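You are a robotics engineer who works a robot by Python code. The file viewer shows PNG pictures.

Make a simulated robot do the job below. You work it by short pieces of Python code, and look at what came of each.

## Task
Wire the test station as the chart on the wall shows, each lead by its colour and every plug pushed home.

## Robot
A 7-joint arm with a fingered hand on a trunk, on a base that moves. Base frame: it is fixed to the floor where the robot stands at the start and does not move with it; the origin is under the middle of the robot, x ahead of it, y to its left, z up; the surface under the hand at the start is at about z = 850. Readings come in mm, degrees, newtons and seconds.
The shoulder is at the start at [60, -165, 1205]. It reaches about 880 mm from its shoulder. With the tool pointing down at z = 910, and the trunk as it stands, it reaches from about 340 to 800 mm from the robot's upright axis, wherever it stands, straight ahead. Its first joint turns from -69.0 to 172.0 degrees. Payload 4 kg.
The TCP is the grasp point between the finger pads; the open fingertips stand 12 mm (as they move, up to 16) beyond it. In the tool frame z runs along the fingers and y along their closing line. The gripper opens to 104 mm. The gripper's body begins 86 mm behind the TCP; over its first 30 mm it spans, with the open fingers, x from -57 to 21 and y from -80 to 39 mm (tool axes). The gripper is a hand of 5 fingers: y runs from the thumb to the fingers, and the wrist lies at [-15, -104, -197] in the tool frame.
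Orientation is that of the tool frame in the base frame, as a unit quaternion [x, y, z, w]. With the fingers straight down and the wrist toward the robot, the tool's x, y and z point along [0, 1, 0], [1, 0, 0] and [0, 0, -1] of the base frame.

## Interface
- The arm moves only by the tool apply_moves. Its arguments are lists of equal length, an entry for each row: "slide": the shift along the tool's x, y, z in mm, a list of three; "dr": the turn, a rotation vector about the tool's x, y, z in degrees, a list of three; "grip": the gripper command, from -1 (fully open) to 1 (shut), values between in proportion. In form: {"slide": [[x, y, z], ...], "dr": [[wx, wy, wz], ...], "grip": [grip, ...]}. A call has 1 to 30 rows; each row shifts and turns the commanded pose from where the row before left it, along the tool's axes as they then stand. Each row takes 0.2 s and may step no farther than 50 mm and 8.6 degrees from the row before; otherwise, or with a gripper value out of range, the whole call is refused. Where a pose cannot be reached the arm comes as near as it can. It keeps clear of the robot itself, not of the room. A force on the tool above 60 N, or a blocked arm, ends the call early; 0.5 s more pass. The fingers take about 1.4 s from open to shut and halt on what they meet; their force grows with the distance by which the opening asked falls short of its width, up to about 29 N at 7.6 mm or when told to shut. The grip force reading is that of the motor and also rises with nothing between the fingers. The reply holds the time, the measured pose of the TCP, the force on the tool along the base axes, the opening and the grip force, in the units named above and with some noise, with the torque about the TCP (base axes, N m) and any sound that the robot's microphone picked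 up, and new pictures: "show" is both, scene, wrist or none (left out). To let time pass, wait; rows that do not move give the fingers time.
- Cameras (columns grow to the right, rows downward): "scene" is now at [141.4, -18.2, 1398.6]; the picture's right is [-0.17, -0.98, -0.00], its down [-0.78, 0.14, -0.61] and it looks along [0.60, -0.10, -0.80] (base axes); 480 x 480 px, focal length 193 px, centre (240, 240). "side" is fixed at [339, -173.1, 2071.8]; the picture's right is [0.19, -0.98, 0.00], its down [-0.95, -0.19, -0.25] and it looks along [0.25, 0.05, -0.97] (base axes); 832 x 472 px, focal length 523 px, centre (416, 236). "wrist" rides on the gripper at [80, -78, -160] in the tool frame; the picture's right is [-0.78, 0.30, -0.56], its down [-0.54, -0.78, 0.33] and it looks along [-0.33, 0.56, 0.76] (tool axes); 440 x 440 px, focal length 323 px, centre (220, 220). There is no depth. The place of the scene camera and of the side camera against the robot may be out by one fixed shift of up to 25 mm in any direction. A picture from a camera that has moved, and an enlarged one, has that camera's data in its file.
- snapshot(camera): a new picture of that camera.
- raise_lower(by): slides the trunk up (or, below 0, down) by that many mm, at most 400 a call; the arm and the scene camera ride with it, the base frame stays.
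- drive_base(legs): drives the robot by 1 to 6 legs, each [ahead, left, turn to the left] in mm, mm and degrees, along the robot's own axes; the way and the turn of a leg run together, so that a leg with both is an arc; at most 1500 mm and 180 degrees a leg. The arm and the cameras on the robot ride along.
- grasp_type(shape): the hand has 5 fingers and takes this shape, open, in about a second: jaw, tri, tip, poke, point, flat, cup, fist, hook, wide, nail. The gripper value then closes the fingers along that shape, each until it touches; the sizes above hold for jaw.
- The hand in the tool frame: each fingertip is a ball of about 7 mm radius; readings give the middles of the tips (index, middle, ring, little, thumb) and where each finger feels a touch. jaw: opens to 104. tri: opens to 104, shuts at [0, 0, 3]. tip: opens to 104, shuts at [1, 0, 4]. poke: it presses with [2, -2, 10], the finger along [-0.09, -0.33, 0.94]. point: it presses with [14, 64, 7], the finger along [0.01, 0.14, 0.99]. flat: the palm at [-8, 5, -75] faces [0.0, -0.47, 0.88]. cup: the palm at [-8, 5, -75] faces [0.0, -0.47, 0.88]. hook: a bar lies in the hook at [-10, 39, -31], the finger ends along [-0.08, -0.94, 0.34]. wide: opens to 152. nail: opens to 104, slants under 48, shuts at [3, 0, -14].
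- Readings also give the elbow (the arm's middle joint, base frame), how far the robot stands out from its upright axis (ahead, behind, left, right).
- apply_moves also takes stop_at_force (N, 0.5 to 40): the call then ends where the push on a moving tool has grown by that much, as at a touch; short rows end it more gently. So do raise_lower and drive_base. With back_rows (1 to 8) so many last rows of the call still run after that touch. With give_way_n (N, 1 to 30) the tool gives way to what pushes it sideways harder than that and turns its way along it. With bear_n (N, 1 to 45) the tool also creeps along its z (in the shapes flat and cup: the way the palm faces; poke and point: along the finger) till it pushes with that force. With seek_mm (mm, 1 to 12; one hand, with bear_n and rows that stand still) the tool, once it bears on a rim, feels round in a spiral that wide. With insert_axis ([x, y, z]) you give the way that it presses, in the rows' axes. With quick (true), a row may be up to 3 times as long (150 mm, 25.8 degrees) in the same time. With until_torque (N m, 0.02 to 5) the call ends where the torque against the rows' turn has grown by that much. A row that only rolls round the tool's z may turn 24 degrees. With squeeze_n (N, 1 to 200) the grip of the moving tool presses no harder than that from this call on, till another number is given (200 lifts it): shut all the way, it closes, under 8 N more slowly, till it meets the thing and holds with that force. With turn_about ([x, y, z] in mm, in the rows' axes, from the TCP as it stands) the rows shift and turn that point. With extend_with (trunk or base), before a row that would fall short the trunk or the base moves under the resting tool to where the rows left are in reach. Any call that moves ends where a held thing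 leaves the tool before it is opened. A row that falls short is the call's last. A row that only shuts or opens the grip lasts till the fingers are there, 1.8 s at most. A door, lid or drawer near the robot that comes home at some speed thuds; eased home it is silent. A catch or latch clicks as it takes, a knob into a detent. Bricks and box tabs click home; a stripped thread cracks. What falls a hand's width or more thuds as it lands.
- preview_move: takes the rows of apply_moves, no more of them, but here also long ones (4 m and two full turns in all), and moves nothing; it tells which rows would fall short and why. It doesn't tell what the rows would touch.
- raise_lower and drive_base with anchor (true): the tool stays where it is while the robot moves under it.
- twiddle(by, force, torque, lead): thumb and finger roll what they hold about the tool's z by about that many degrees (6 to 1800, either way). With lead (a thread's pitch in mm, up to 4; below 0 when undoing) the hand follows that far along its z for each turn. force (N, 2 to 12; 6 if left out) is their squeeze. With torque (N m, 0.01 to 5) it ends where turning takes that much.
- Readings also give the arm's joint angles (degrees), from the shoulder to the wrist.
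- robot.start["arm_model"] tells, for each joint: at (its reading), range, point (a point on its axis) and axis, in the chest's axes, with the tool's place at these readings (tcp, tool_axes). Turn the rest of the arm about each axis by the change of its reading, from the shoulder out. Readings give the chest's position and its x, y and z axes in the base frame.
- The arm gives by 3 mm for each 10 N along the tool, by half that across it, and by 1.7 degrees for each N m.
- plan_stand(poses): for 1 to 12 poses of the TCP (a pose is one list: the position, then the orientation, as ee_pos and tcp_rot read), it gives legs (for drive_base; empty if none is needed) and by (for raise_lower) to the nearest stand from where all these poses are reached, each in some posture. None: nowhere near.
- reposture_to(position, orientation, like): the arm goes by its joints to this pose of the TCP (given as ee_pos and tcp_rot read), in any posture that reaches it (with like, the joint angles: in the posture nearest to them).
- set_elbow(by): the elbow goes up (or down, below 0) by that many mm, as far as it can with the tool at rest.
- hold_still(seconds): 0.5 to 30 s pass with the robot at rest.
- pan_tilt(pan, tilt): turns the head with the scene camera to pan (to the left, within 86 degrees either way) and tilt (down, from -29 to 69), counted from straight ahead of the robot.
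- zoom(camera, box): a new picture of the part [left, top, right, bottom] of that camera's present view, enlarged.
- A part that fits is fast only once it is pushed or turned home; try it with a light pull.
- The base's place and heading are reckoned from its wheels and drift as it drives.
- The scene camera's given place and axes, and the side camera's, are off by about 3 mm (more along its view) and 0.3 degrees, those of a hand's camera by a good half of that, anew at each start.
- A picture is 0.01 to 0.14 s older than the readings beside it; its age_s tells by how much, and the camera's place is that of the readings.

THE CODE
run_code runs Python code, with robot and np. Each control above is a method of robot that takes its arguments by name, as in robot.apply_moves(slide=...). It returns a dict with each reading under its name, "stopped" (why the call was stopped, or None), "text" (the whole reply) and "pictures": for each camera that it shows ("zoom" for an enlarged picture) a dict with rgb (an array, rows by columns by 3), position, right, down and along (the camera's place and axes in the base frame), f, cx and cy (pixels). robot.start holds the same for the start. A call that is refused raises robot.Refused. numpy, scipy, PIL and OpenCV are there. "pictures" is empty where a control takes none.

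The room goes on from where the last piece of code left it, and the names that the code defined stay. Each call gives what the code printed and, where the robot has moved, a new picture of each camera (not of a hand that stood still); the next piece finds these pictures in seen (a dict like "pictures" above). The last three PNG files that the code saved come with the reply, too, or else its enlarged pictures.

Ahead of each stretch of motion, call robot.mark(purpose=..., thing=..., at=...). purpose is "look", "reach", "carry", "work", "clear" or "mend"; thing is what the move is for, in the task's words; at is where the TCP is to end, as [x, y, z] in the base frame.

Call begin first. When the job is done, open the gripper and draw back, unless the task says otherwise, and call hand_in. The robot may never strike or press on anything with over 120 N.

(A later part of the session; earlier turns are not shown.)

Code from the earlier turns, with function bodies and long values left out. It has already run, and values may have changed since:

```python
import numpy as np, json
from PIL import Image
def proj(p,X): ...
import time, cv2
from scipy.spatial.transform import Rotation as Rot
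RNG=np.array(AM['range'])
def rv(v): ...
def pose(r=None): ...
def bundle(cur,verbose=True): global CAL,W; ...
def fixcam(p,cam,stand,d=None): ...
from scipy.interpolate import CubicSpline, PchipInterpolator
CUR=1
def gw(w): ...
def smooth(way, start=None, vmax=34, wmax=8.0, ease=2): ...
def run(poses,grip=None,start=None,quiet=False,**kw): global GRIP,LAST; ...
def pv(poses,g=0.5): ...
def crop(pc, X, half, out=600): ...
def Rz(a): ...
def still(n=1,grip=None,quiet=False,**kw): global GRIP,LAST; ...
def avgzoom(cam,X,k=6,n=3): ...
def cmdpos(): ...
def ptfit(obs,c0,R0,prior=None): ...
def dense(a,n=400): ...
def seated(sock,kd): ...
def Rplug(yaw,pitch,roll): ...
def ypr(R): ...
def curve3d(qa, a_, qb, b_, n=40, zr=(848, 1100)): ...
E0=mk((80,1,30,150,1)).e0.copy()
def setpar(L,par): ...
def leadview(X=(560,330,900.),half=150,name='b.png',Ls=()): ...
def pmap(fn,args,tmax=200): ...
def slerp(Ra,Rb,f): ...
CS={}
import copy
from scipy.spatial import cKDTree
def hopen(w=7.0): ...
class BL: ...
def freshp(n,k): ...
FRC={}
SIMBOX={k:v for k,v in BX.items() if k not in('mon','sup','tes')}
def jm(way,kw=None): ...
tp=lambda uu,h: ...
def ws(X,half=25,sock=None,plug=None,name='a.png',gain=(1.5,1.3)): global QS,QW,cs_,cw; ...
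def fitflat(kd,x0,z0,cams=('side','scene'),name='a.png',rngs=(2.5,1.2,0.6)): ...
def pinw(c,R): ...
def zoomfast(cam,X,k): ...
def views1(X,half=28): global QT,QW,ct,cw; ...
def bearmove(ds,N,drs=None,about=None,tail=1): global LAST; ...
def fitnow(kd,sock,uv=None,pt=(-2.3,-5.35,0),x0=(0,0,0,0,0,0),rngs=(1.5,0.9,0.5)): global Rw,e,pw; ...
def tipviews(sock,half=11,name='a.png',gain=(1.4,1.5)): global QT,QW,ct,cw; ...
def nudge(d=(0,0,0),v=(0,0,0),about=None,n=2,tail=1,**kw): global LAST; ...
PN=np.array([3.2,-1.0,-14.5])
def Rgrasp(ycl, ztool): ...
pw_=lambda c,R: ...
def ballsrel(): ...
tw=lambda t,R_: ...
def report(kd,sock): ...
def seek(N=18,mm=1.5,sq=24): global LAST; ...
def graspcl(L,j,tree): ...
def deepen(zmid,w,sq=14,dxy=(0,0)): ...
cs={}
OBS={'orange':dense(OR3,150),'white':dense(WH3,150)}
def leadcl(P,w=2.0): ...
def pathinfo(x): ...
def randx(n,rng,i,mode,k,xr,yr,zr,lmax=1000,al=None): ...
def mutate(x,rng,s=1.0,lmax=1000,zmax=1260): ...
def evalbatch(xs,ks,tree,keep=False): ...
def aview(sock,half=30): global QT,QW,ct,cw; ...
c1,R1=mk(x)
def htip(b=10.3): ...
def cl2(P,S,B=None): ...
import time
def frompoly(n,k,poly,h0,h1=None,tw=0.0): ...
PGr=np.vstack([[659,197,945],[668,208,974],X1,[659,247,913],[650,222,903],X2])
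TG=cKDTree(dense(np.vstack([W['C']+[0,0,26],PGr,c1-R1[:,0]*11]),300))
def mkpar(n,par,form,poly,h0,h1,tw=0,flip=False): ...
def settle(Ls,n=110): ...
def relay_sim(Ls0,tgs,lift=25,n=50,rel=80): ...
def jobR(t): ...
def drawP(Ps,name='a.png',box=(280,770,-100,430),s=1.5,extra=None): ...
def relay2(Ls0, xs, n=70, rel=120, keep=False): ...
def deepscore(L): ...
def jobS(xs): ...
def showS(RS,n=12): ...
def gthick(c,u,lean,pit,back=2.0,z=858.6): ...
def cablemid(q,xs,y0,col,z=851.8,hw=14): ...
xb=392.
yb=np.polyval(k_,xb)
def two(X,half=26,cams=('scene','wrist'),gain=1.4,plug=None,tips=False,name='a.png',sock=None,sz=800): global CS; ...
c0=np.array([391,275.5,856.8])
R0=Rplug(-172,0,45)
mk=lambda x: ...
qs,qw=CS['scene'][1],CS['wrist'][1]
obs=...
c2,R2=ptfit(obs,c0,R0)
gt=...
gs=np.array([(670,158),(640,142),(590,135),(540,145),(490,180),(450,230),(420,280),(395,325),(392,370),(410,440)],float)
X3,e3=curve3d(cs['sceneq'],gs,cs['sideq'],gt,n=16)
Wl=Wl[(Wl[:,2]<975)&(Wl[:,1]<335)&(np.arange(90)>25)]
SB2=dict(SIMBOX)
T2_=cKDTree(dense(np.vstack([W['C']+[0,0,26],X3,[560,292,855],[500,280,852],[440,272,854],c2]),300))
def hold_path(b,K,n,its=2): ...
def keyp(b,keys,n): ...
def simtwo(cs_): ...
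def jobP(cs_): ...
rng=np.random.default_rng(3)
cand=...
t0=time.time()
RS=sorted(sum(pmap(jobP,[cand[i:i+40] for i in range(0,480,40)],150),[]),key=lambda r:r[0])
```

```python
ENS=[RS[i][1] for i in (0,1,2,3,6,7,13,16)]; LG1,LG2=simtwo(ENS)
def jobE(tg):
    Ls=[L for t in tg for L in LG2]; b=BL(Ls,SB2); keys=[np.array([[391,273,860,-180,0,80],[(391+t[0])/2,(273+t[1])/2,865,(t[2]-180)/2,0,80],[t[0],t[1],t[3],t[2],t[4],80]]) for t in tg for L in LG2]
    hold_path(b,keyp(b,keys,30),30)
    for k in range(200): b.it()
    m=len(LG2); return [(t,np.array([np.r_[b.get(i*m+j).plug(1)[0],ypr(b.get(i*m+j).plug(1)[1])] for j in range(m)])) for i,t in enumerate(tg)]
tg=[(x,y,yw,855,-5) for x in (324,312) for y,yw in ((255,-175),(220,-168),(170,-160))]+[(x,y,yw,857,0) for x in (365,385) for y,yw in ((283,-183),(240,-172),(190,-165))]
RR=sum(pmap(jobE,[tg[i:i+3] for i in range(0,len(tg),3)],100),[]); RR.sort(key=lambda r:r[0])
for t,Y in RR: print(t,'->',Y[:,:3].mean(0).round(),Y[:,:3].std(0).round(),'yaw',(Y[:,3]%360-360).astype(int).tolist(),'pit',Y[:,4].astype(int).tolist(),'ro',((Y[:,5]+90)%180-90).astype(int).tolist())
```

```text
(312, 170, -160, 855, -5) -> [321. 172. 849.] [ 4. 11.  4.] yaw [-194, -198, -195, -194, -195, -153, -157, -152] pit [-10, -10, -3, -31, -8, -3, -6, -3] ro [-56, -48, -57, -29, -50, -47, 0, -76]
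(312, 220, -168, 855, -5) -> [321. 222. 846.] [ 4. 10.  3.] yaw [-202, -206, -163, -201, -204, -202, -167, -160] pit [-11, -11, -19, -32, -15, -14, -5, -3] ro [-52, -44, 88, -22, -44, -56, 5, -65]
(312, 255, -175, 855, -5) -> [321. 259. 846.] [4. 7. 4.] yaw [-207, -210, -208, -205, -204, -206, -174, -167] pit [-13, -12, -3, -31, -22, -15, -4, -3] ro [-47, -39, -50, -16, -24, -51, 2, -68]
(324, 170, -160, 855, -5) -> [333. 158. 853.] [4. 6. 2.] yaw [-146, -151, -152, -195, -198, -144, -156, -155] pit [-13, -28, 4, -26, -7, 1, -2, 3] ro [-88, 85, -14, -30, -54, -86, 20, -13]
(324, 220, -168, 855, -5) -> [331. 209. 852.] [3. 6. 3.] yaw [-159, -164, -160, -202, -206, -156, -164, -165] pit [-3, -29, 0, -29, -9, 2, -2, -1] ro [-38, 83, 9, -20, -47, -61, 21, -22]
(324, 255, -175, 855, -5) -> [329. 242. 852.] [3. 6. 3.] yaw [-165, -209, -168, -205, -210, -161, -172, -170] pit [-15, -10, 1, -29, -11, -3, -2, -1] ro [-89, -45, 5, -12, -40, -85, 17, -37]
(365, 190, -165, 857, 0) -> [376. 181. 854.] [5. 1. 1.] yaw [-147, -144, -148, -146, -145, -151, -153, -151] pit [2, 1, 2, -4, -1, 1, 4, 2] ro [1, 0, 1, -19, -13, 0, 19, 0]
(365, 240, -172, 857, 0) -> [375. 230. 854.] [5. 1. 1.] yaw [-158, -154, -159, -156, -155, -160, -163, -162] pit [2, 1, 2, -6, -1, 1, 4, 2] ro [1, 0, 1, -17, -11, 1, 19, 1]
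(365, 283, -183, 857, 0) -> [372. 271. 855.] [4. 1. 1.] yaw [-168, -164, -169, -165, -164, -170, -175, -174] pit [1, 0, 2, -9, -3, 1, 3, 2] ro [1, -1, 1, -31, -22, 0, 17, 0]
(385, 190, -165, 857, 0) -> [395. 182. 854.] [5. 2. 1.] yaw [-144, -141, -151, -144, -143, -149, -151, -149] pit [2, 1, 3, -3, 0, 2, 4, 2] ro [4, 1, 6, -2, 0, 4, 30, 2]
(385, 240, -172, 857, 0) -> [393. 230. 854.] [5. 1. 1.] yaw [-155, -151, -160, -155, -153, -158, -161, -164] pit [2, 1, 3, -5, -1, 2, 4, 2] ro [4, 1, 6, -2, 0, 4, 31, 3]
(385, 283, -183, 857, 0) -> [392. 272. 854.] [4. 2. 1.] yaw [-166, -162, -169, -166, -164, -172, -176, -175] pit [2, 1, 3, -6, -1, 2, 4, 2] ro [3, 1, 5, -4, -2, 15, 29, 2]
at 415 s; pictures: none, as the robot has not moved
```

```python
print(RNG)
for y,yw in ((240,-172),(215,-170),(190,-167)):
    for pit in (0,8,20):
        print(y,pit,[ (jm([g])[0],{k:v[0] for k,v in cl2([g],hopen(3)).items()}) for g in [gthick(np.array([319,y,0.]),Rz(yw+dy)[:,0],ln,pit,back=0,z=850) for ln,dy in ((0,0),(20,0),(-20,0),(0,-20))]])
Xe=np.array([338,220,850.]); ce=fixcam(avgzoom('scene',Xe,5,1),'scene',CUR); qe=crop(ce,Xe,70,900); im=qe['rgb'].copy()
for x in (338,):
    for y in range(160,290,10): cv2.circle(im,tuple(map(int,proj(qe,np.array([x,y,850.])))),2,(255,0,0),-1)
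ce2=fixcam(avgzoom('side',Xe,5,1),'side',CUR); qe2=crop(ce2,Xe,70,900); im2=qe2['rgb'].copy()
for y in range(160,290,10): cv2.circle(im2,tuple(map(int,proj(qe2,np.array([338,y,850.])))),2,(255,0,0),-1)
Image.fromarray(np.hstack([im,im2])).save('a.png')
```

```text
[[ -66.  170.]
 [ -23.  147.]
 [-147.  147.]
 [   2.  144.]
 [-164.  164.]
 [-115.  115.]
 [-172.  172.]]
240 0 [(np.float64(12.0), {'table': 4.6}), (np.float64(1.0), {'table': -1.5}), (np.float64(17.0), {'table': 3.7}), (np.float64(9.0), {'table': 2.4})]
240 8 [(np.float64(12.0), {'table': 4.8}), (np.float64(11.0), {'table': 0.3}), (np.float64(13.0), {'table': 3.1}), (np.float64(6.0), {'table': 3.0})]
240 20 [(np.float64(6.0), {'table': 4.9}), (np.float64(9.0), {'table': 3.6}), (np.float64(9.0), {'table': 0.4}), (np.float64(1.0), {'table': 3.8})]
215 0 [(np.float64(14.0), {'table': 3.2}), (np.float64(2.0), {'table': -0.3}), (np.float64(17.0), {'table': 2.1}), (np.float64(8.0), {'table': 3.5})]
215 8 [(np.float64(11.0), {'table': 3.3}), (np.float64(6.0), {'table': 1.4}), (np.float64(13.0), {'table': 1.8}), (np.float64(4.0), {'table': 4.1})]
215 20 [(np.float64(4.0), {'table': 3.5}), (np.float64(6.0), {'table': 4.6}), (np.float64(9.0), {'table': -0.9}), (np.int64(-99), {'table': 4.9})]
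190 0 [(np.float64(15.0), {'table': 1.1}), (np.float64(5.0), {'table': 1.5}), (np.float64(18.0), {'table': -0.2}), (np.float64(7.0), {'table': 5.3})]
190 8 [(np.float64(10.0), {'table': 1.2}), (np.float64(7.0), {'table': 3.0}), (np.float64(14.0), {'table': -0.2}), (np.float64(3.0), {'table': 5.8})]
190 20 [(np.float64(4.0), {'table': 1.4}), (np.float64(4.0), {'table': 6.1}), (np.float64(10.0), {'table': -2.9}), (np.int64(-99), {'table': 6.7})]
at 415 s; pictures: a.png
```

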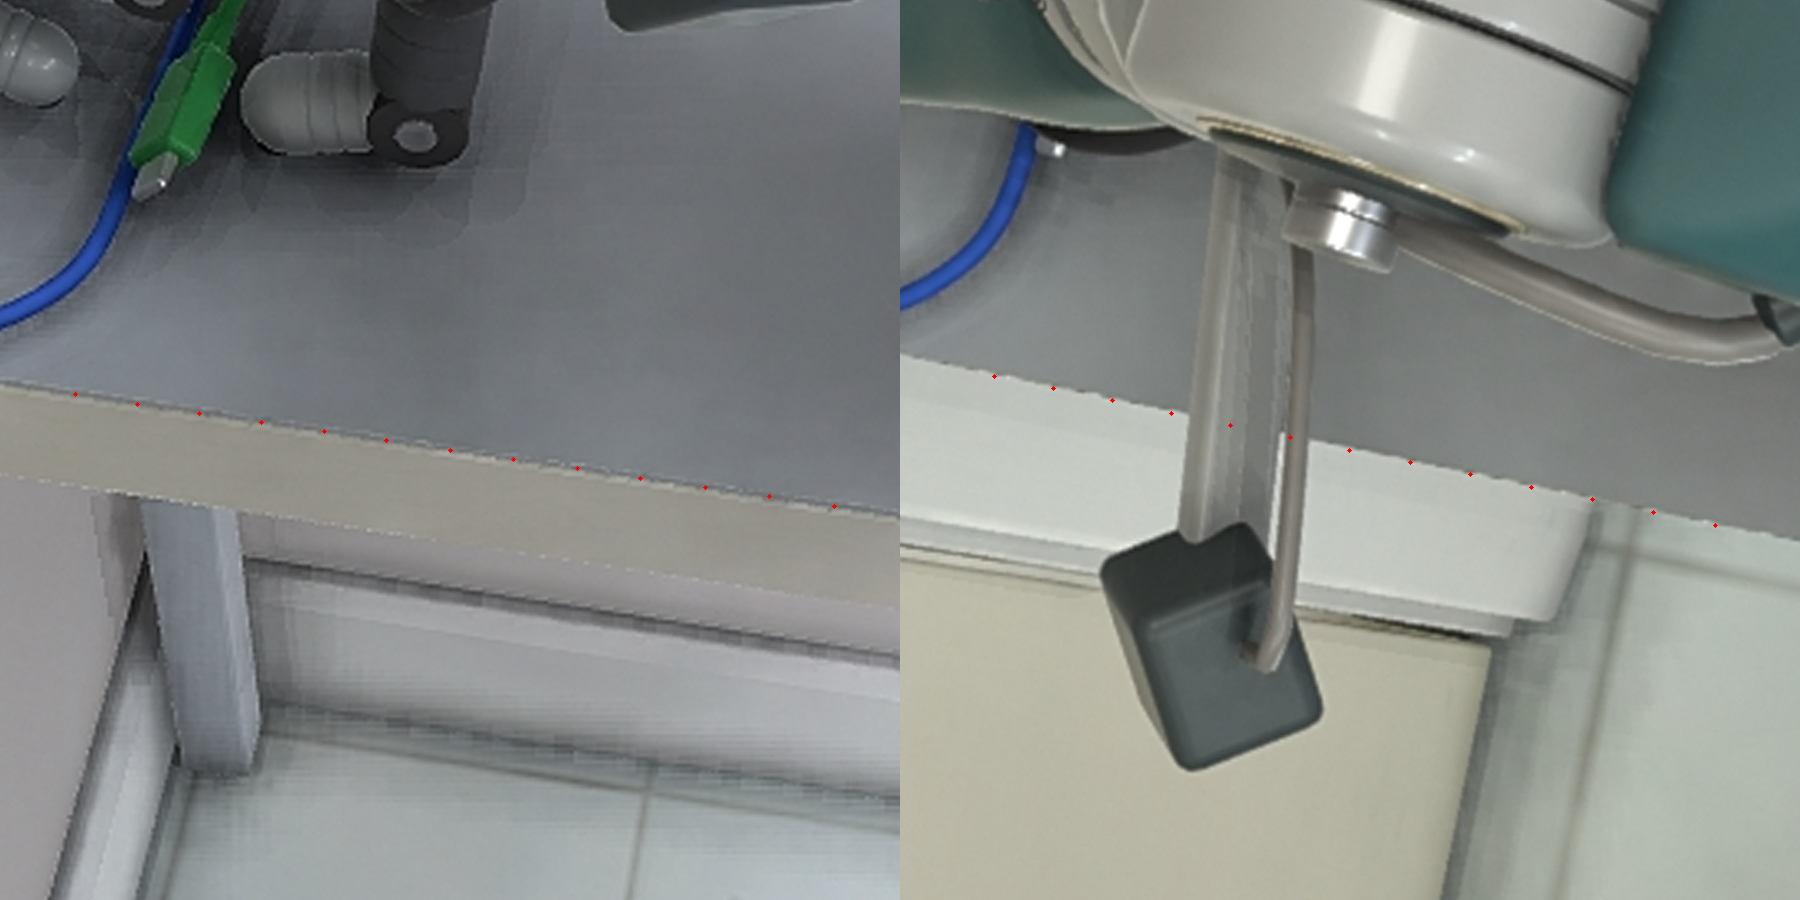

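```python
robot.mark(purpose='mend',thing='green small plug: did not roll flat, take it to the bench edge',at=[322,235,836])
p,R=pose(); pc=cmdpos(); d=np.array([391.8,275.0,858.8])-(p+R@PN); print(d)
r=run([(pc+d,R)],start=(pc,R),grip=gw(22),quiet=True); r=still(1,grip=1,squeeze_n=7); p,R=pose(); print(p+R@PN)
two(np.array([xb,yb-6,856]),tips=True)
pc=cmdpos(); g3=gthick(np.array([318,232,0.]),Rz(-171)[:,0],-4,5,back=0,z=853.5)
way=[(pc+[-3,-3,7],R),(g3[0]+[22,8,12],slerp(R,g3[1],0.8)),(g3[0],g3[1])]; P=smooth(way,start=(pc,R),vmax=16); print(len(P),pv(P,1),cl2(P[1:],hopen(0)))
```

```text
[-0.94 -0.4  -1.85]
t 417.0 p [394.8, 277.5, 844.3] F [-1.5, 0.2, 0.7] T [0.0, 0.02, 0.03] w 3.8 ff 6.8 q [65, 46, -66, 114, -100, 61, 172] el [344, -146, 976]
   > mean force: [0.23, 0.2, 0.86]
   > touch: [[4.1, 2.1, -14.0], -, -, -, [3.1, -5.1, -16.1]]
   > joints allow a turn about the tool's z of: [0.0, -340.0]
   tips [4.4, 6.4, -13.1] [3.3, -11.1, -16.1]
[391.34 275.6  858.65]
8 every row is in reach {'table': (1.7, 4, [2, -39, -18])}
at 417 s; pictures: scene, wrist, side, a.png
```

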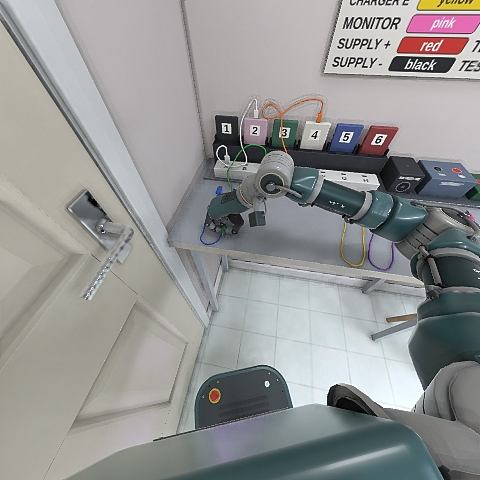

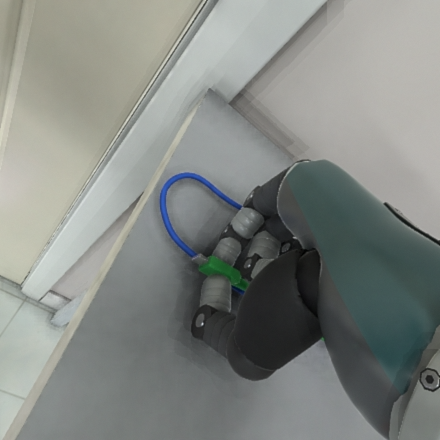

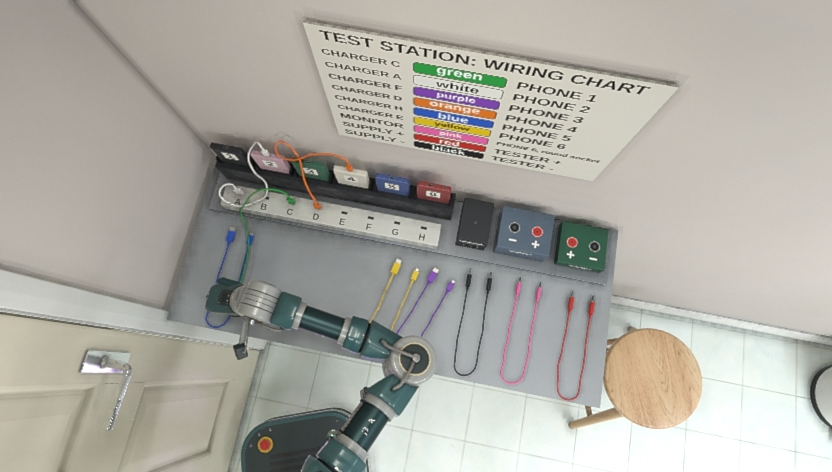

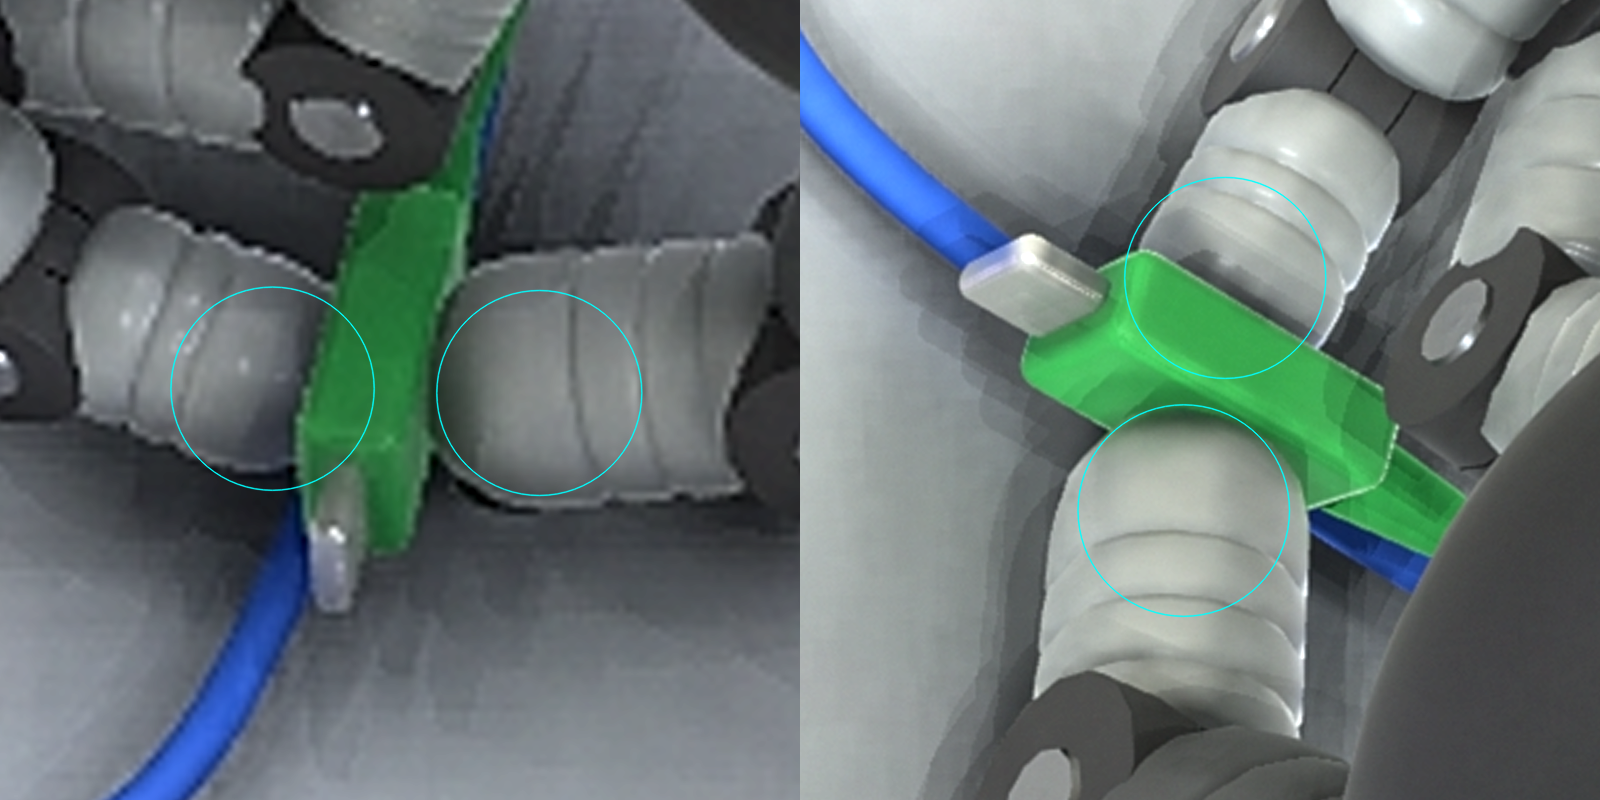

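```python
way=[(pc+[-2,-2,8],R),(g3[0]+[20,7,15],slerp(R,g3[1],0.8)),(g3[0]+[3,0,5],g3[1]),(g3[0],g3[1])]; P=smooth(way,start=(pc,R),vmax=16); print(cl2(P[1:],hopen(0)))
r=run(P,start=(pc,R),stop_at_force=6); p,R=pose(); print(p+R@PN)
two(p+R@PN,tips=True); leadview((480,270,880.),190,'b.png')
```

```text
{'table': (4.1, 5, [2, -39, -18])}
t 421.3 p [320.6, 236.0, 838.4] F [0.4, 0.5, -0.2] T [0.0, 0.02, -0.02] w 3.5 ff 6.9 q [58, 57, -64, 131, -103, 54, 171] el [311, -207, 977]
   > touch: [[3.9, 1.1, -14.3], -, -, -, [2.5, -5.6, -15.8]]
   > joints allow a turn about the tool's z of: [0.0, -280.0]
   tips [4.4, 6.4, -13.1] [2.5, -11.0, -15.5]
   err [-1.4   0.63 -1.17] [ 0.13  0.08 -0.12]
[316.61 232.6  852.33]
at 421 s; pictures: scene, wrist, side, a.png, b.png
```

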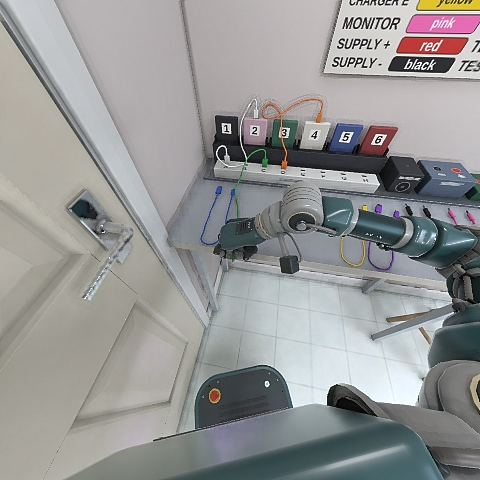

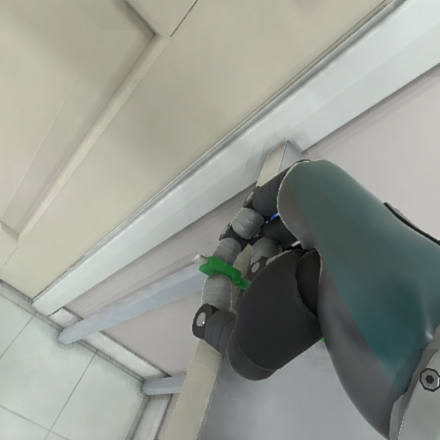

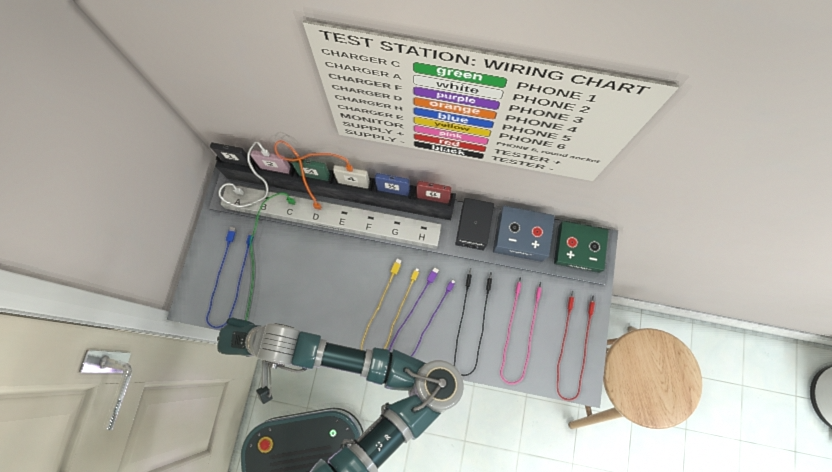

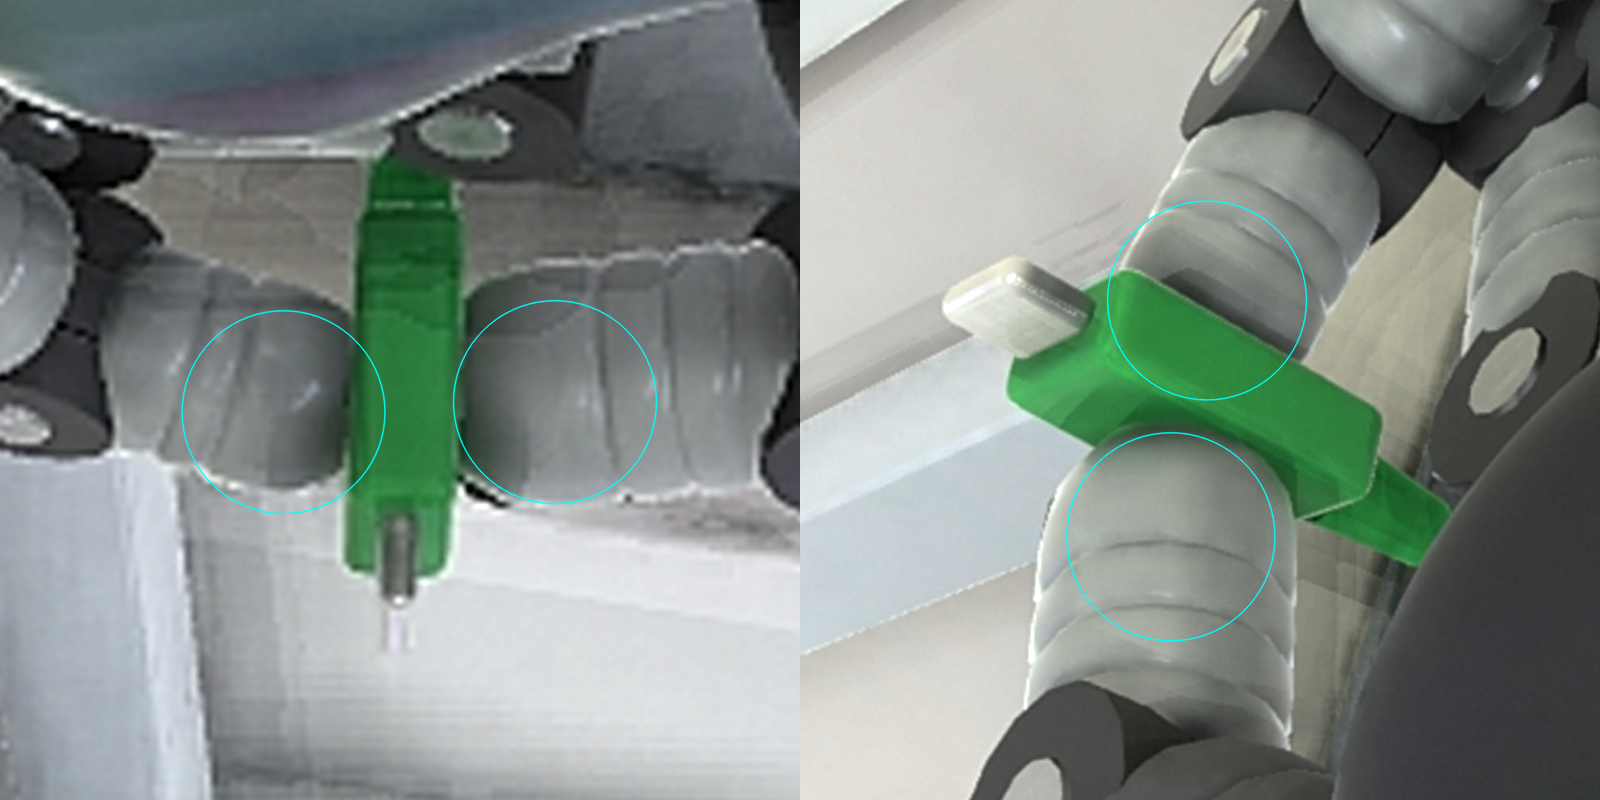

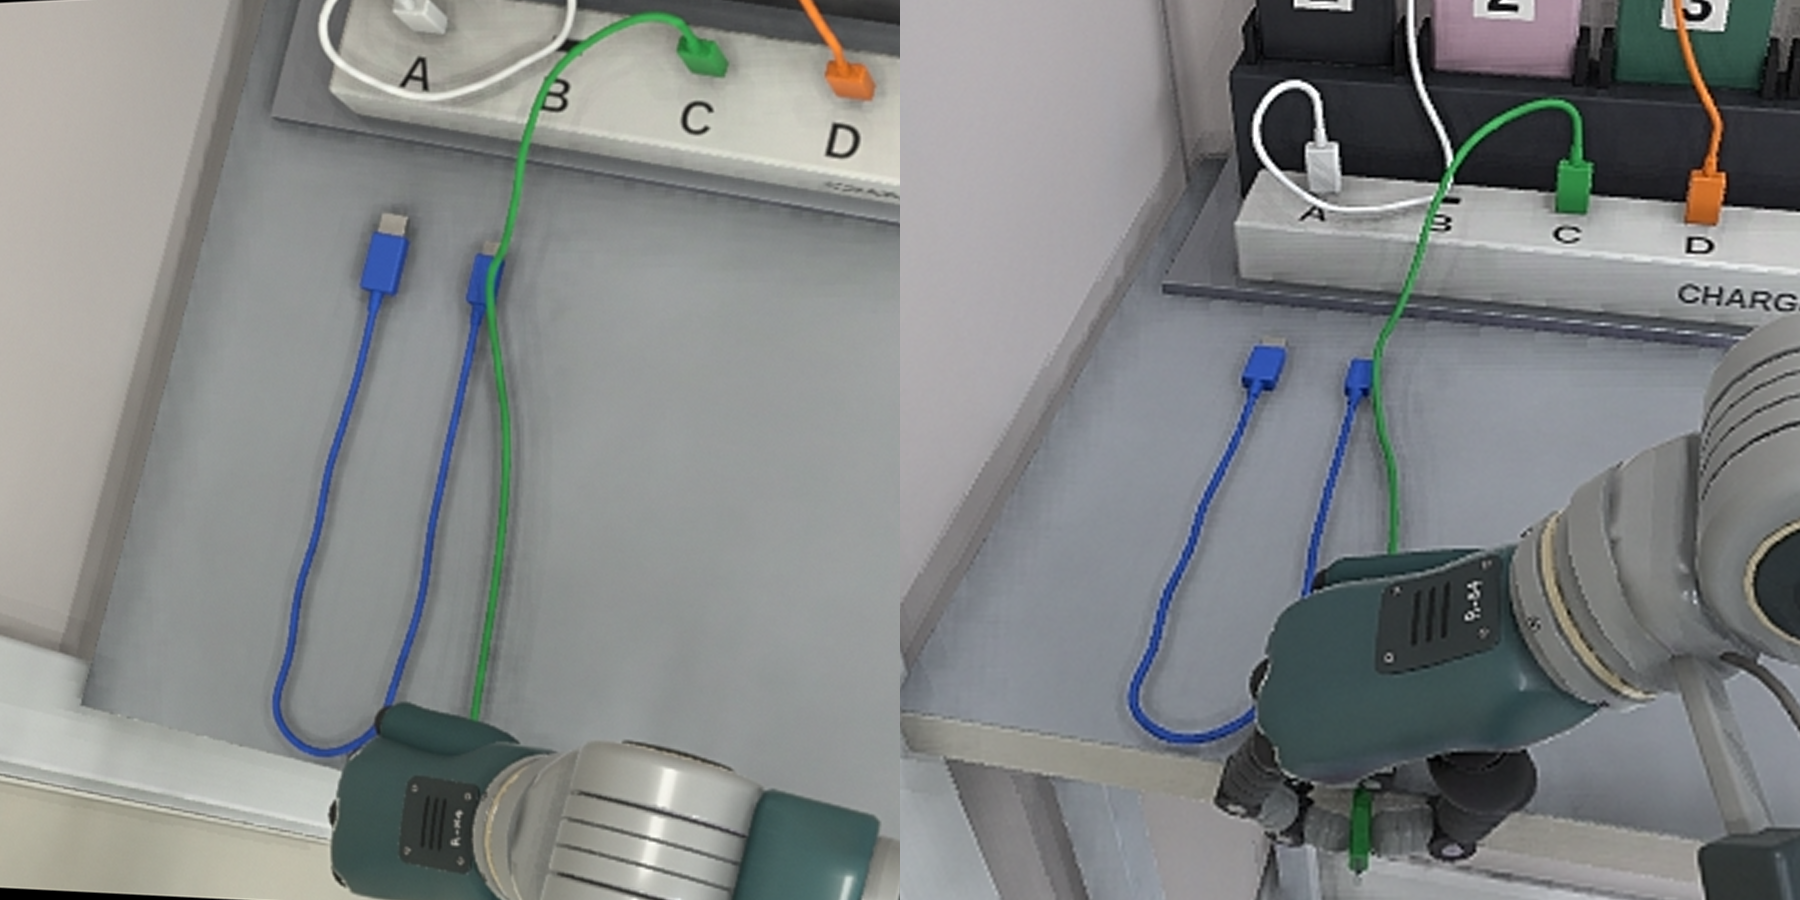

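```python
r=still(2,grip=gw(21)); p,R=pose(); two(p+R@PN,tips=True)
```

```text
t 422.9 p [320.4, 236.1, 838.7] F [-0.6, -0.1, 0.1] T [0.01, 0.03, 0.01] w 20.9 ff 0.0 q [58, 57, -64, 131, -103, 54, 171] el [311, -207, 977]
   > mean force: [-0.02, -0.07, -0.08]
   > joints allow a turn about the tool's z of: [0.0, -280.0]
   tips [3.3, 18.2, -13.8] [1.6, -17.4, -15.2]
at 423 s; pictures: scene, wrist, side, a.png
```

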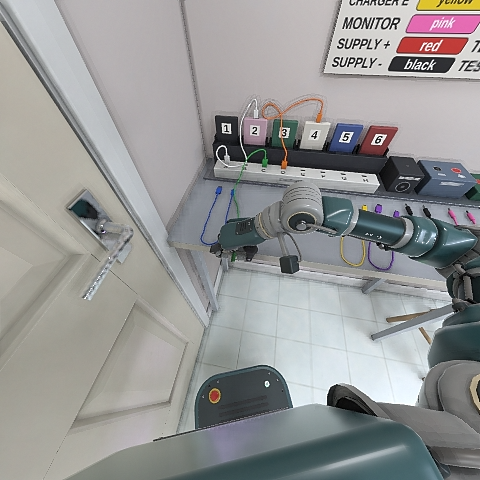

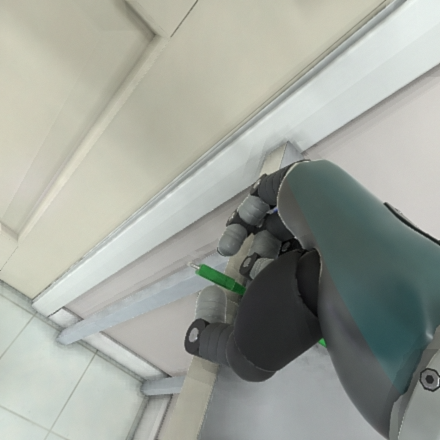

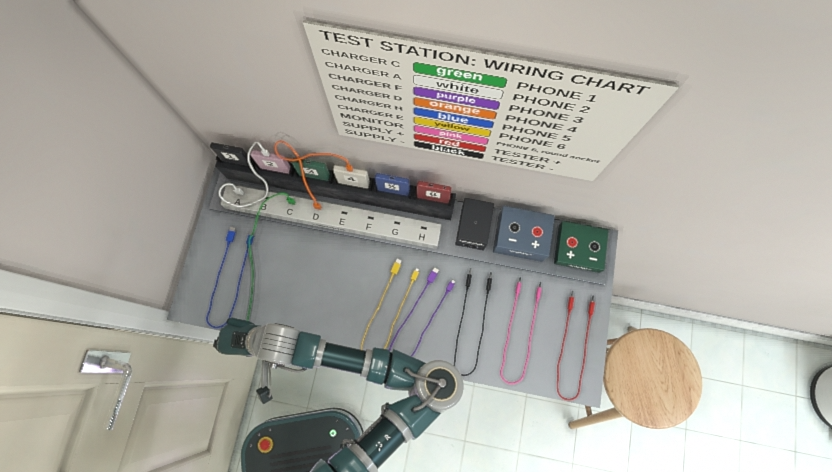

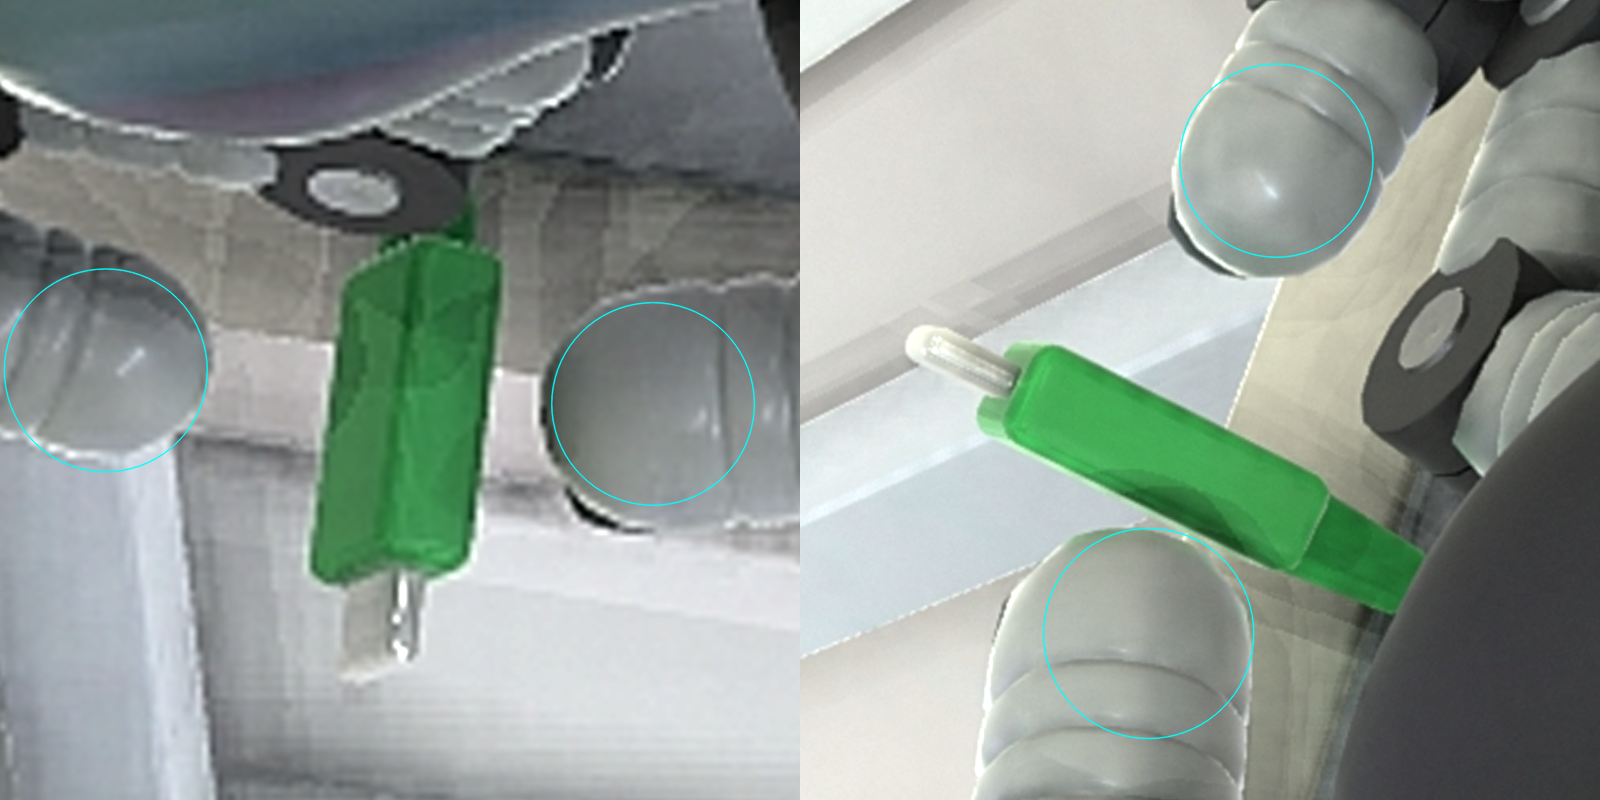

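```python
r=robot.hold_still(seconds=3); LAST=r; p,R=pose(); two(p+R@PN,tips=True)
```

```text
at 426 s; pictures: scene, wrist, side, a.png
```

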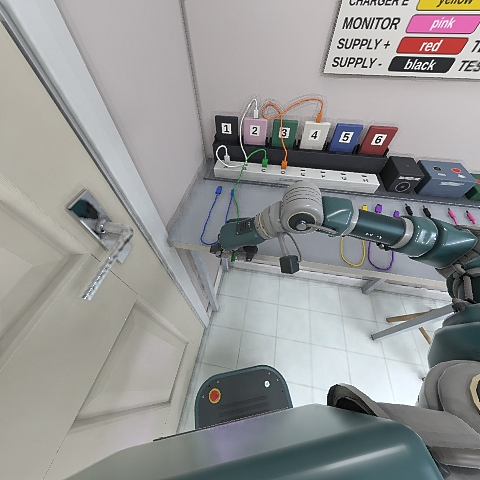

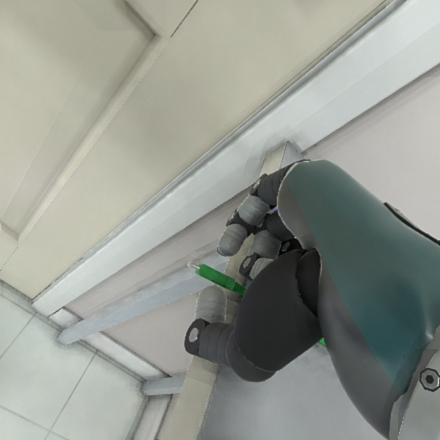

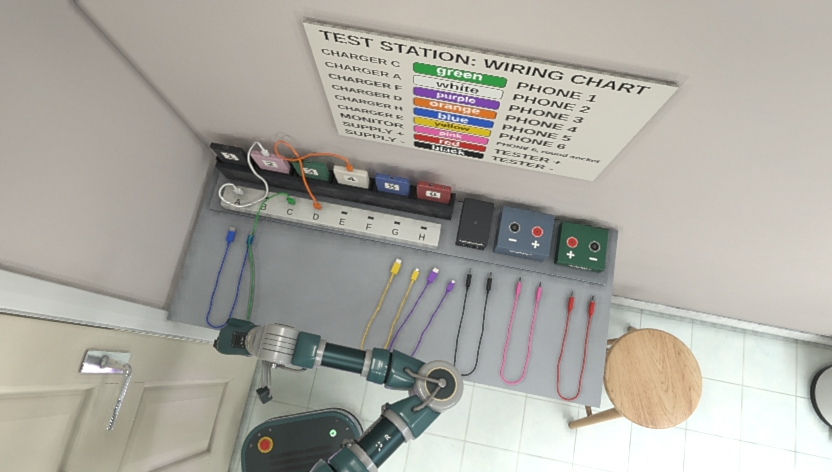

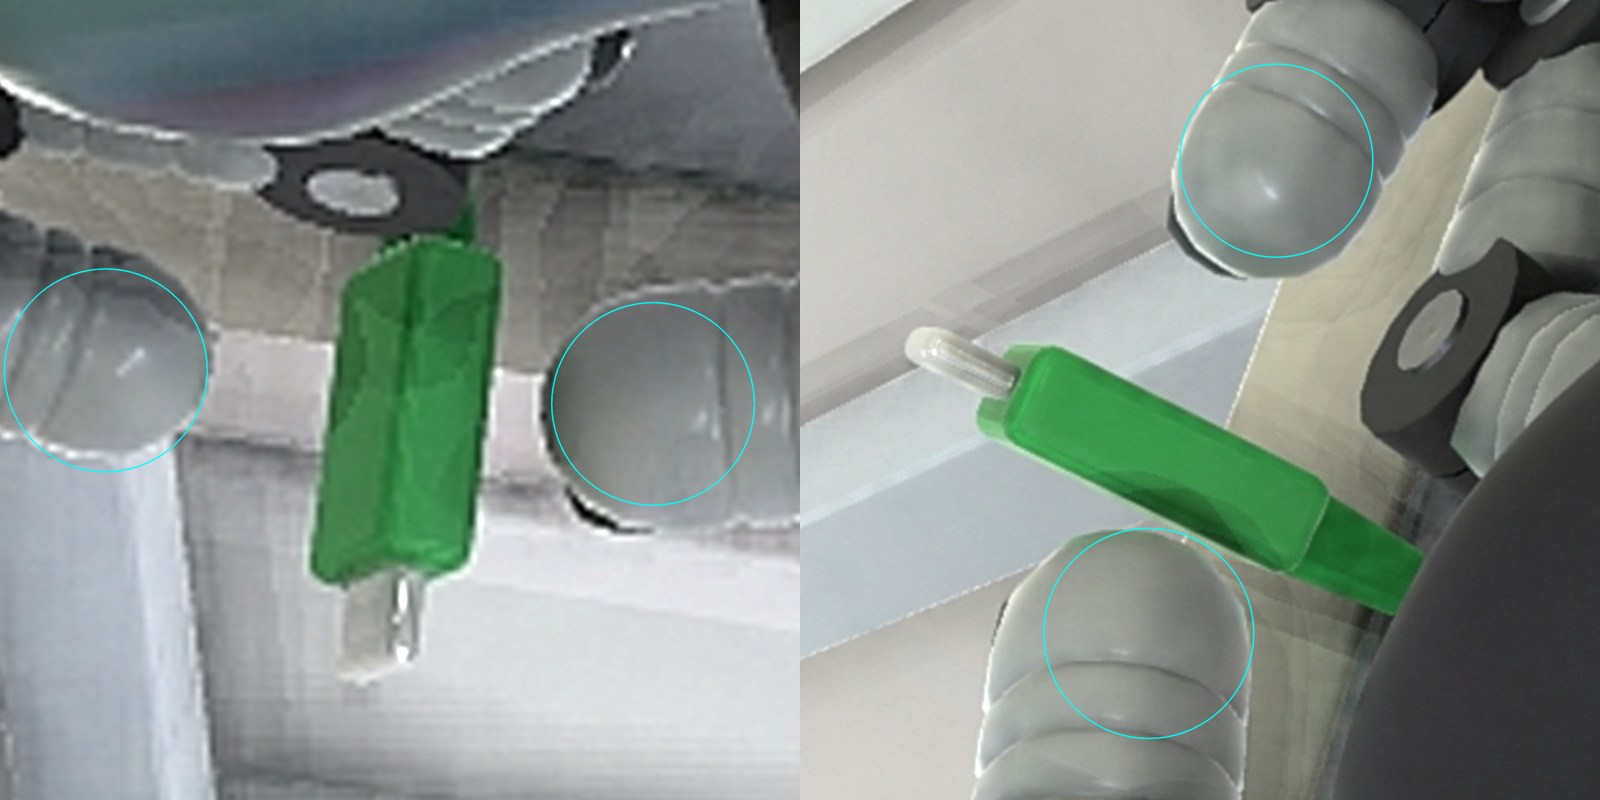

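```python
gt=np.array([(697,40),(690,25),(660,15),(620,25),(570,58),(540,100),(522,160),(512,230),(495,270),(492,310),(502,380),(505,460),(497,560)],float); gs=np.array([(678,140),(677,115),(660,102),(620,112),(575,145),(545,185),(528,230),(510,290),(488,330),(478,365),(482,420),(493,480),(494,550)],float)
X4,e4=curve3d(cs['sceneq'],gs,cs['sideq'],gt,n=22); print(np.c_[X4,e4].round(1))
qs,qw=CS['scene'][1],CS['wrist'][1]; c0=np.array([317,231,849.]); R0=Rplug(-172,-8,60)
obs=[(qs,(10.5,5.5,3),(387,545),3),(qs,(10.5,5.5,-3),(466,553),3),(qs,(-10.5,5.5,3),(412,248),3),(qs,(-10.5,5.5,-3),(497,257),3),(qs,(10.5,-5.5,3),(316,572),3),(qs,(-10.5,-5.5,3),(348,285),3),
(qw,(10.5,5.5,3),(252,352),3),(qw,(10.5,5.5,-3),(213,432),3),(qw,(-10.5,5.5,3),(525,487),3),(qw,(-10.5,5.5,-3),(490,565),3),(qs,(17.2,3.5,0),(402,655),3),(qw,(17.2,3.5,0),(128,345),3)]
c3,R3=ptfit(obs,c0,R0); print(c3,ypr(R3)); D3=dense(np.vstack([W['C']+[0,0,26],X4,[400,244,852],[345,235,852],c3-R3[:,0]*11]),300); print(np.linalg.norm(np.diff(D3,axis=0),axis=1).sum())
```

```text
[[662.4 194.3 931.5   0.2]
 [661.1 196.1 946.    0.2]
 [657.6 206.8 953.7   0. ]
 [652.2 218.3 952.2   0. ]
 [646.4 228.6 947.4   0.1]
 [640.2 237.5 941.8   0. ]
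 [632.4 244.9 935.8   0. ]
 [623.7 250.9 928.8   0.1]
 [609.2 254.2 924.5   0.3]
 [598.4 256.3 917.5   0. ]
 [590.2 258.  908.5   0.1]
 [583.1 260.2 898.9   0. ]
 [570.7 263.1 893.8   0.5]
 [562.1 267.8 886.4   0.4]
 [556.7 271.7 875.8   0.1]
 [546.4 271.7 868.5   0.1]
 [533.8 268.7 863.4   0.1]
 [521.4 264.3 858.7   0.1]
 [506.2 259.1 857.3   0. ]
 [488.4 253.6 858.8   0. ]
 [469.8 248.7 861.8   0. ]
 [452.5 245.3 863.9   0. ]]
fit [ 2.71  2.29 -4.93 -1.19 -7.1  -3.48] res [-1.4  2.2  0.1  5.6  0.8 -0.7 -0.1  2.7 -0.2  4.7 -0.2  0.2  1.2 -0.3  1.2  0.9  1.9 -0.2  1.3  1.  -0.   3.5  3.4  1.1]
[319.71 233.29 844.07] [-175.  -15.   62.]
434.4851341067302
at 426 s; pictures: none, as the robot has not moved
```

```python
T3_=cKDTree(D3); E0b=E0.copy()
def mkL(n,c_):
    L=copy.deepcopy(freshp(n,0)); par=c_['par']; setpar(L,par); L.form=c_['form']; e=np.zeros((19,3)); j=np.arange(19); w=np.exp(-0.5*((j-c_['mid'])/c_['wid'])**2); e[:,2]=w/w.sum()*np.pi*par[5]*c_['sg']; L.e0=e; L.mult[0]=L.mult[-1]=c_['end']; return L
def sim3(cs_):
    Ls=[]
    for c_ in cs_: FRC['green',99]=mkL('green',c_); Ls.append(frompoly('green',99,np.vstack([PGr,c1-R1[:,0]*11]),seated('C','A'),(c1,R1),c_['tw']))
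    b=BL(Ls,SB2); out=[]
    for k in range(90): b.it()
    out.append([b.get(j) for j in range(b.B)])
    hold_path(b,keyp(b,np.array([[574,24,860,-130,-10,92],[568,24,875,-130,-10,92],[475,118,892,-155,-4,92],[394,250,884,-175,1,92],[391,281,860,-177,2,92],[391.5,275,857.5,-180,1,70]]),55),55)
    for k in range(80): b.it()
    out.append([b.get(j) for j in range(b.B)])
    hold_path(b,keyp(b,np.array([[391,275,859,-178,0,92],[389,273,866,-178,0,92],[338,239,868,-172,-3,88],[317,232,852,-171,-4,88],[318,232,848,-173,-10,70]]),24),24)
    for k in range(90): b.it()
    out.append([b.get(j) for j in range(b.B)]); return out
def jobP(cs_):
    S=sim3(cs_); o=[]; w=lambda d:abs((d+90)%180-90)
    for j,c_ in enumerate(cs_):
        sc=0; I=[]
        for Ls,T,cc,ro,pi in zip(S,(TG,T2_,T3_),(c1,c2,c3),(99,49,62),(-13,1,-15)):
            L=Ls[j]; e=np.sqrt((T.query(L.P[1:])[0]**2).mean()); y=ypr(L.plug(1)[1]); sc+=e+w(y[2]-ro)/4+np.linalg.norm(L.plug(1)[0]-cc)/4+abs(y[1]-pi)/8; I.append((round(e,1),y.astype(int).tolist()))
        o.append((float(sc),c_,I))
    return o
lu=lambda rng,a,b:float(np.exp(rng.uniform(np.log(a),np.log(b))))
def rndc(rng): return dict(par=(lu(rng,65,150),lu(rng,0.3,5),lu(rng,0.5,2) if rng.random()<0.3 else 1,lu(rng,50,400),rng.uniform(0.5,1.5),rng.uniform(0,1.05)),form=float(rng.choice([0,0,0.25,0.5])),mid=rng.uniform(8,10),wid=lu(rng,0.7,2.5),sg=1 if rng.random()<0.6 else -1,end=float(rng.choice([2,6,40])),tw=float(rng.choice([0,45])))
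def mutc(c_,rng,s=1):
    d=dict(c_); p_=np.array(c_['par']); p_[:5]*=np.exp(rng.normal(0,[0.07,0.25,0.1,0.25,0.15])*s); p_[5]=np.clip(p_[5]+rng.normal(0,0.1*s),0,1.05); d['par']=tuple(p_); d['mid']=float(np.clip(c_['mid']+rng.normal(0,0.3*s),7.5,10.5)); d['wid']=c_['wid']*np.exp(rng.normal(0,0.2*s)); return d
rng=np.random.default_rng(5); cand=[rndc(rng) for k in range(640)]; t0=time.time()
RS=sorted(sum(pmap(jobP,[cand[i:i+40] for i in range(0,640,40)],110),[]),key=lambda r:r[0])
for g_ in range(3):
    cand=[mutc(RS[int(rng.integers(20))][1],rng) for k in range(160)]; RS=sorted(RS+sum(pmap(jobP,[cand[i:i+40] for i in range(0,160,40)],40),[]),key=lambda r:r[0])
print(time.time()-t0)
for r_ in RS[:20]: c_=r_[1]; print(round(r_[0],1),np.round(c_['par'],2).tolist(),c_['form'],round(c_['mid'],1),round(c_['wid'],1),c_['sg'],c_['end'],[(float(a),b_) for a,b_ in r_[2]])
```

```text
101.20100569725037
42.4 [76.94, 1.9, 2.53, 150.39, 0.5, 0.78] 0.0 9.4 1.8 1 40.0 [(8.6, [-108, -9, 95]), (7.7, [-177, 4, 52]), (12.3, [-172, -5, 36])]
44.0 [82.95, 0.45, 1.45, 71.8, 0.7, 0.39] 0.0 9.2 0.4 1 6.0 [(11.3, [-108, -8, 108]), (5.7, [178, 4, 43]), (14.7, [-171, -3, 49])]
44.1 [76.01, 1.1, 2.95, 94.62, 0.51, 0.56] 0.0 9.4 1.3 1 40.0 [(8.5, [-109, -7, 95]), (6.6, [-177, 5, 75]), (12.1, [-171, -4, 49])]
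44.1 [81.8, 1.15, 2.46, 90.53, 0.6, 0.57] 0.0 9.2 1.4 1 40.0 [(8.6, [-109, -10, 98]), (6.5, [-177, 5, 61]), (14.0, [-169, -2, 41])]
44.4 [74.65, 0.36, 2.02, 70.38, 0.33, 0.14] 0.0 8.8 0.9 1 6.0 [(9.3, [-110, -5, 90]), (8.3, [-177, 4, 62]), (12.5, [-168, -3, 52])]
44.7 [79.86, 1.55, 2.43, 121.49, 0.6, 0.5] 0.0 10.0 1.8 1 40.0 [(7.5, [-108, -11, 93]), (6.8, [178, 3, 53]), (14.6, [-168, -4, 30])]
44.8 [83.93, 0.82, 2.54, 95.66, 0.64, 0.4] 0.0 9.8 1.3 1 40.0 [(7.5, [-109, -11, 97]), (7.4, [-177, 4, 62]), (16.4, [-167, -3, 45])]
45.5 [77.85, 2.03, 1.76, 104.05, 0.5, 0.69] 0.0 9.7 1.8 1 40.0 [(8.2, [-108, -11, 97]), (7.1, [180, 4, 46]), (12.9, [-171, -3, 23])]
45.7 [85.58, 0.5, 2.32, 82.21, 0.53, 0.41] 0.0 9.2 0.5 1 6.0 [(9.3, [-108, -9, 99]), (11.4, [-171, 4, 43]), (15.2, [-168, -3, 53])]
46.0 [81.52, 1.06, 2.45, 58.03, 0.66, 0.5] 0.0 9.2 1.8 1 40.0 [(8.1, [-108, -11, 96]), (6.4, [179, 5, 63]), (14.9, [-168, -1, 40])]
46.2 [93.18, 0.29, 2.06, 69.97, 1.0, 0.33] 0.0 9.1 0.8 1 6.0 [(8.0, [-107, -11, 103]), (8.5, [-176, 4, 51]), (21.0, [-167, -2, 55])]
46.2 [83.28, 1.46, 2.61, 110.69, 0.76, 0.5] 0.0 9.8 1.4 1 40.0 [(7.5, [-108, -12, 98]), (6.8, [-179, 4, 59]), (15.6, [-168, -3, 31])]
47.9 [77.99, 1.86, 2.68, 102.37, 0.59, 0.62] 0.0 9.8 2.7 1 40.0 [(8.3, [-108, -10, 91]), (8.2, [177, 4, 56]), (13.0, [-167, -3, 28])]
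48.0 [84.15, 0.67, 1.58, 61.45, 0.76, 0.37] 0.0 9.1 0.7 1 6.0 [(7.8, [-107, -8, 97]), (8.2, [176, 5, 62]), (16.5, [-169, -2, 36])]
48.4 [82.47, 0.46, 1.77, 46.03, 0.66, 0.37] 0.0 9.0 0.5 1 6.0 [(8.8, [-108, -8, 96]), (7.9, [177, 5, 82]), (14.1, [-169, -2, 51])]
48.8 [84.1, 0.8, 1.49, 60.14, 0.88, 0.36] 0.0 9.1 0.5 1 6.0 [(7.8, [-106, -8, 96]), (8.1, [177, 5, 48]), (16.9, [-169, -2, 24])]
49.2 [73.39, 1.52, 2.56, 236.87, 0.54, 0.88] 0.0 9.6 1.4 1 40.0 [(10.9, [-110, -5, 100]), (10.1, [171, 1, 91]), (10.8, [-176, -14, 51])]
50.0 [76.1, 0.47, 2.36, 59.83, 0.45, 0.15] 0.0 9.4 0.8 1 6.0 [(8.3, [-106, -6, 91]), (8.0, [178, 4, 86]), (13.4, [-167, -3, 50])]
50.1 [82.66, 0.9, 1.68, 68.89, 0.58, 0.46] 0.0 8.8 0.6 1 6.0 [(9.2, [-107, -7, 97]), (8.5, [-179, 4, 35]), (14.9, [-170, -2, 35])]
50.7 [83.15, 0.38, 2.57, 80.65, 0.4, 0.14] 0.0 9.3 0.6 1 6.0 [(11.3, [-108, -8, 89]), (11.4, [-170, 4, 48]), (16.8, [-165, -3, 53])]
at 426 s; pictures: none, as the robot has not moved
```

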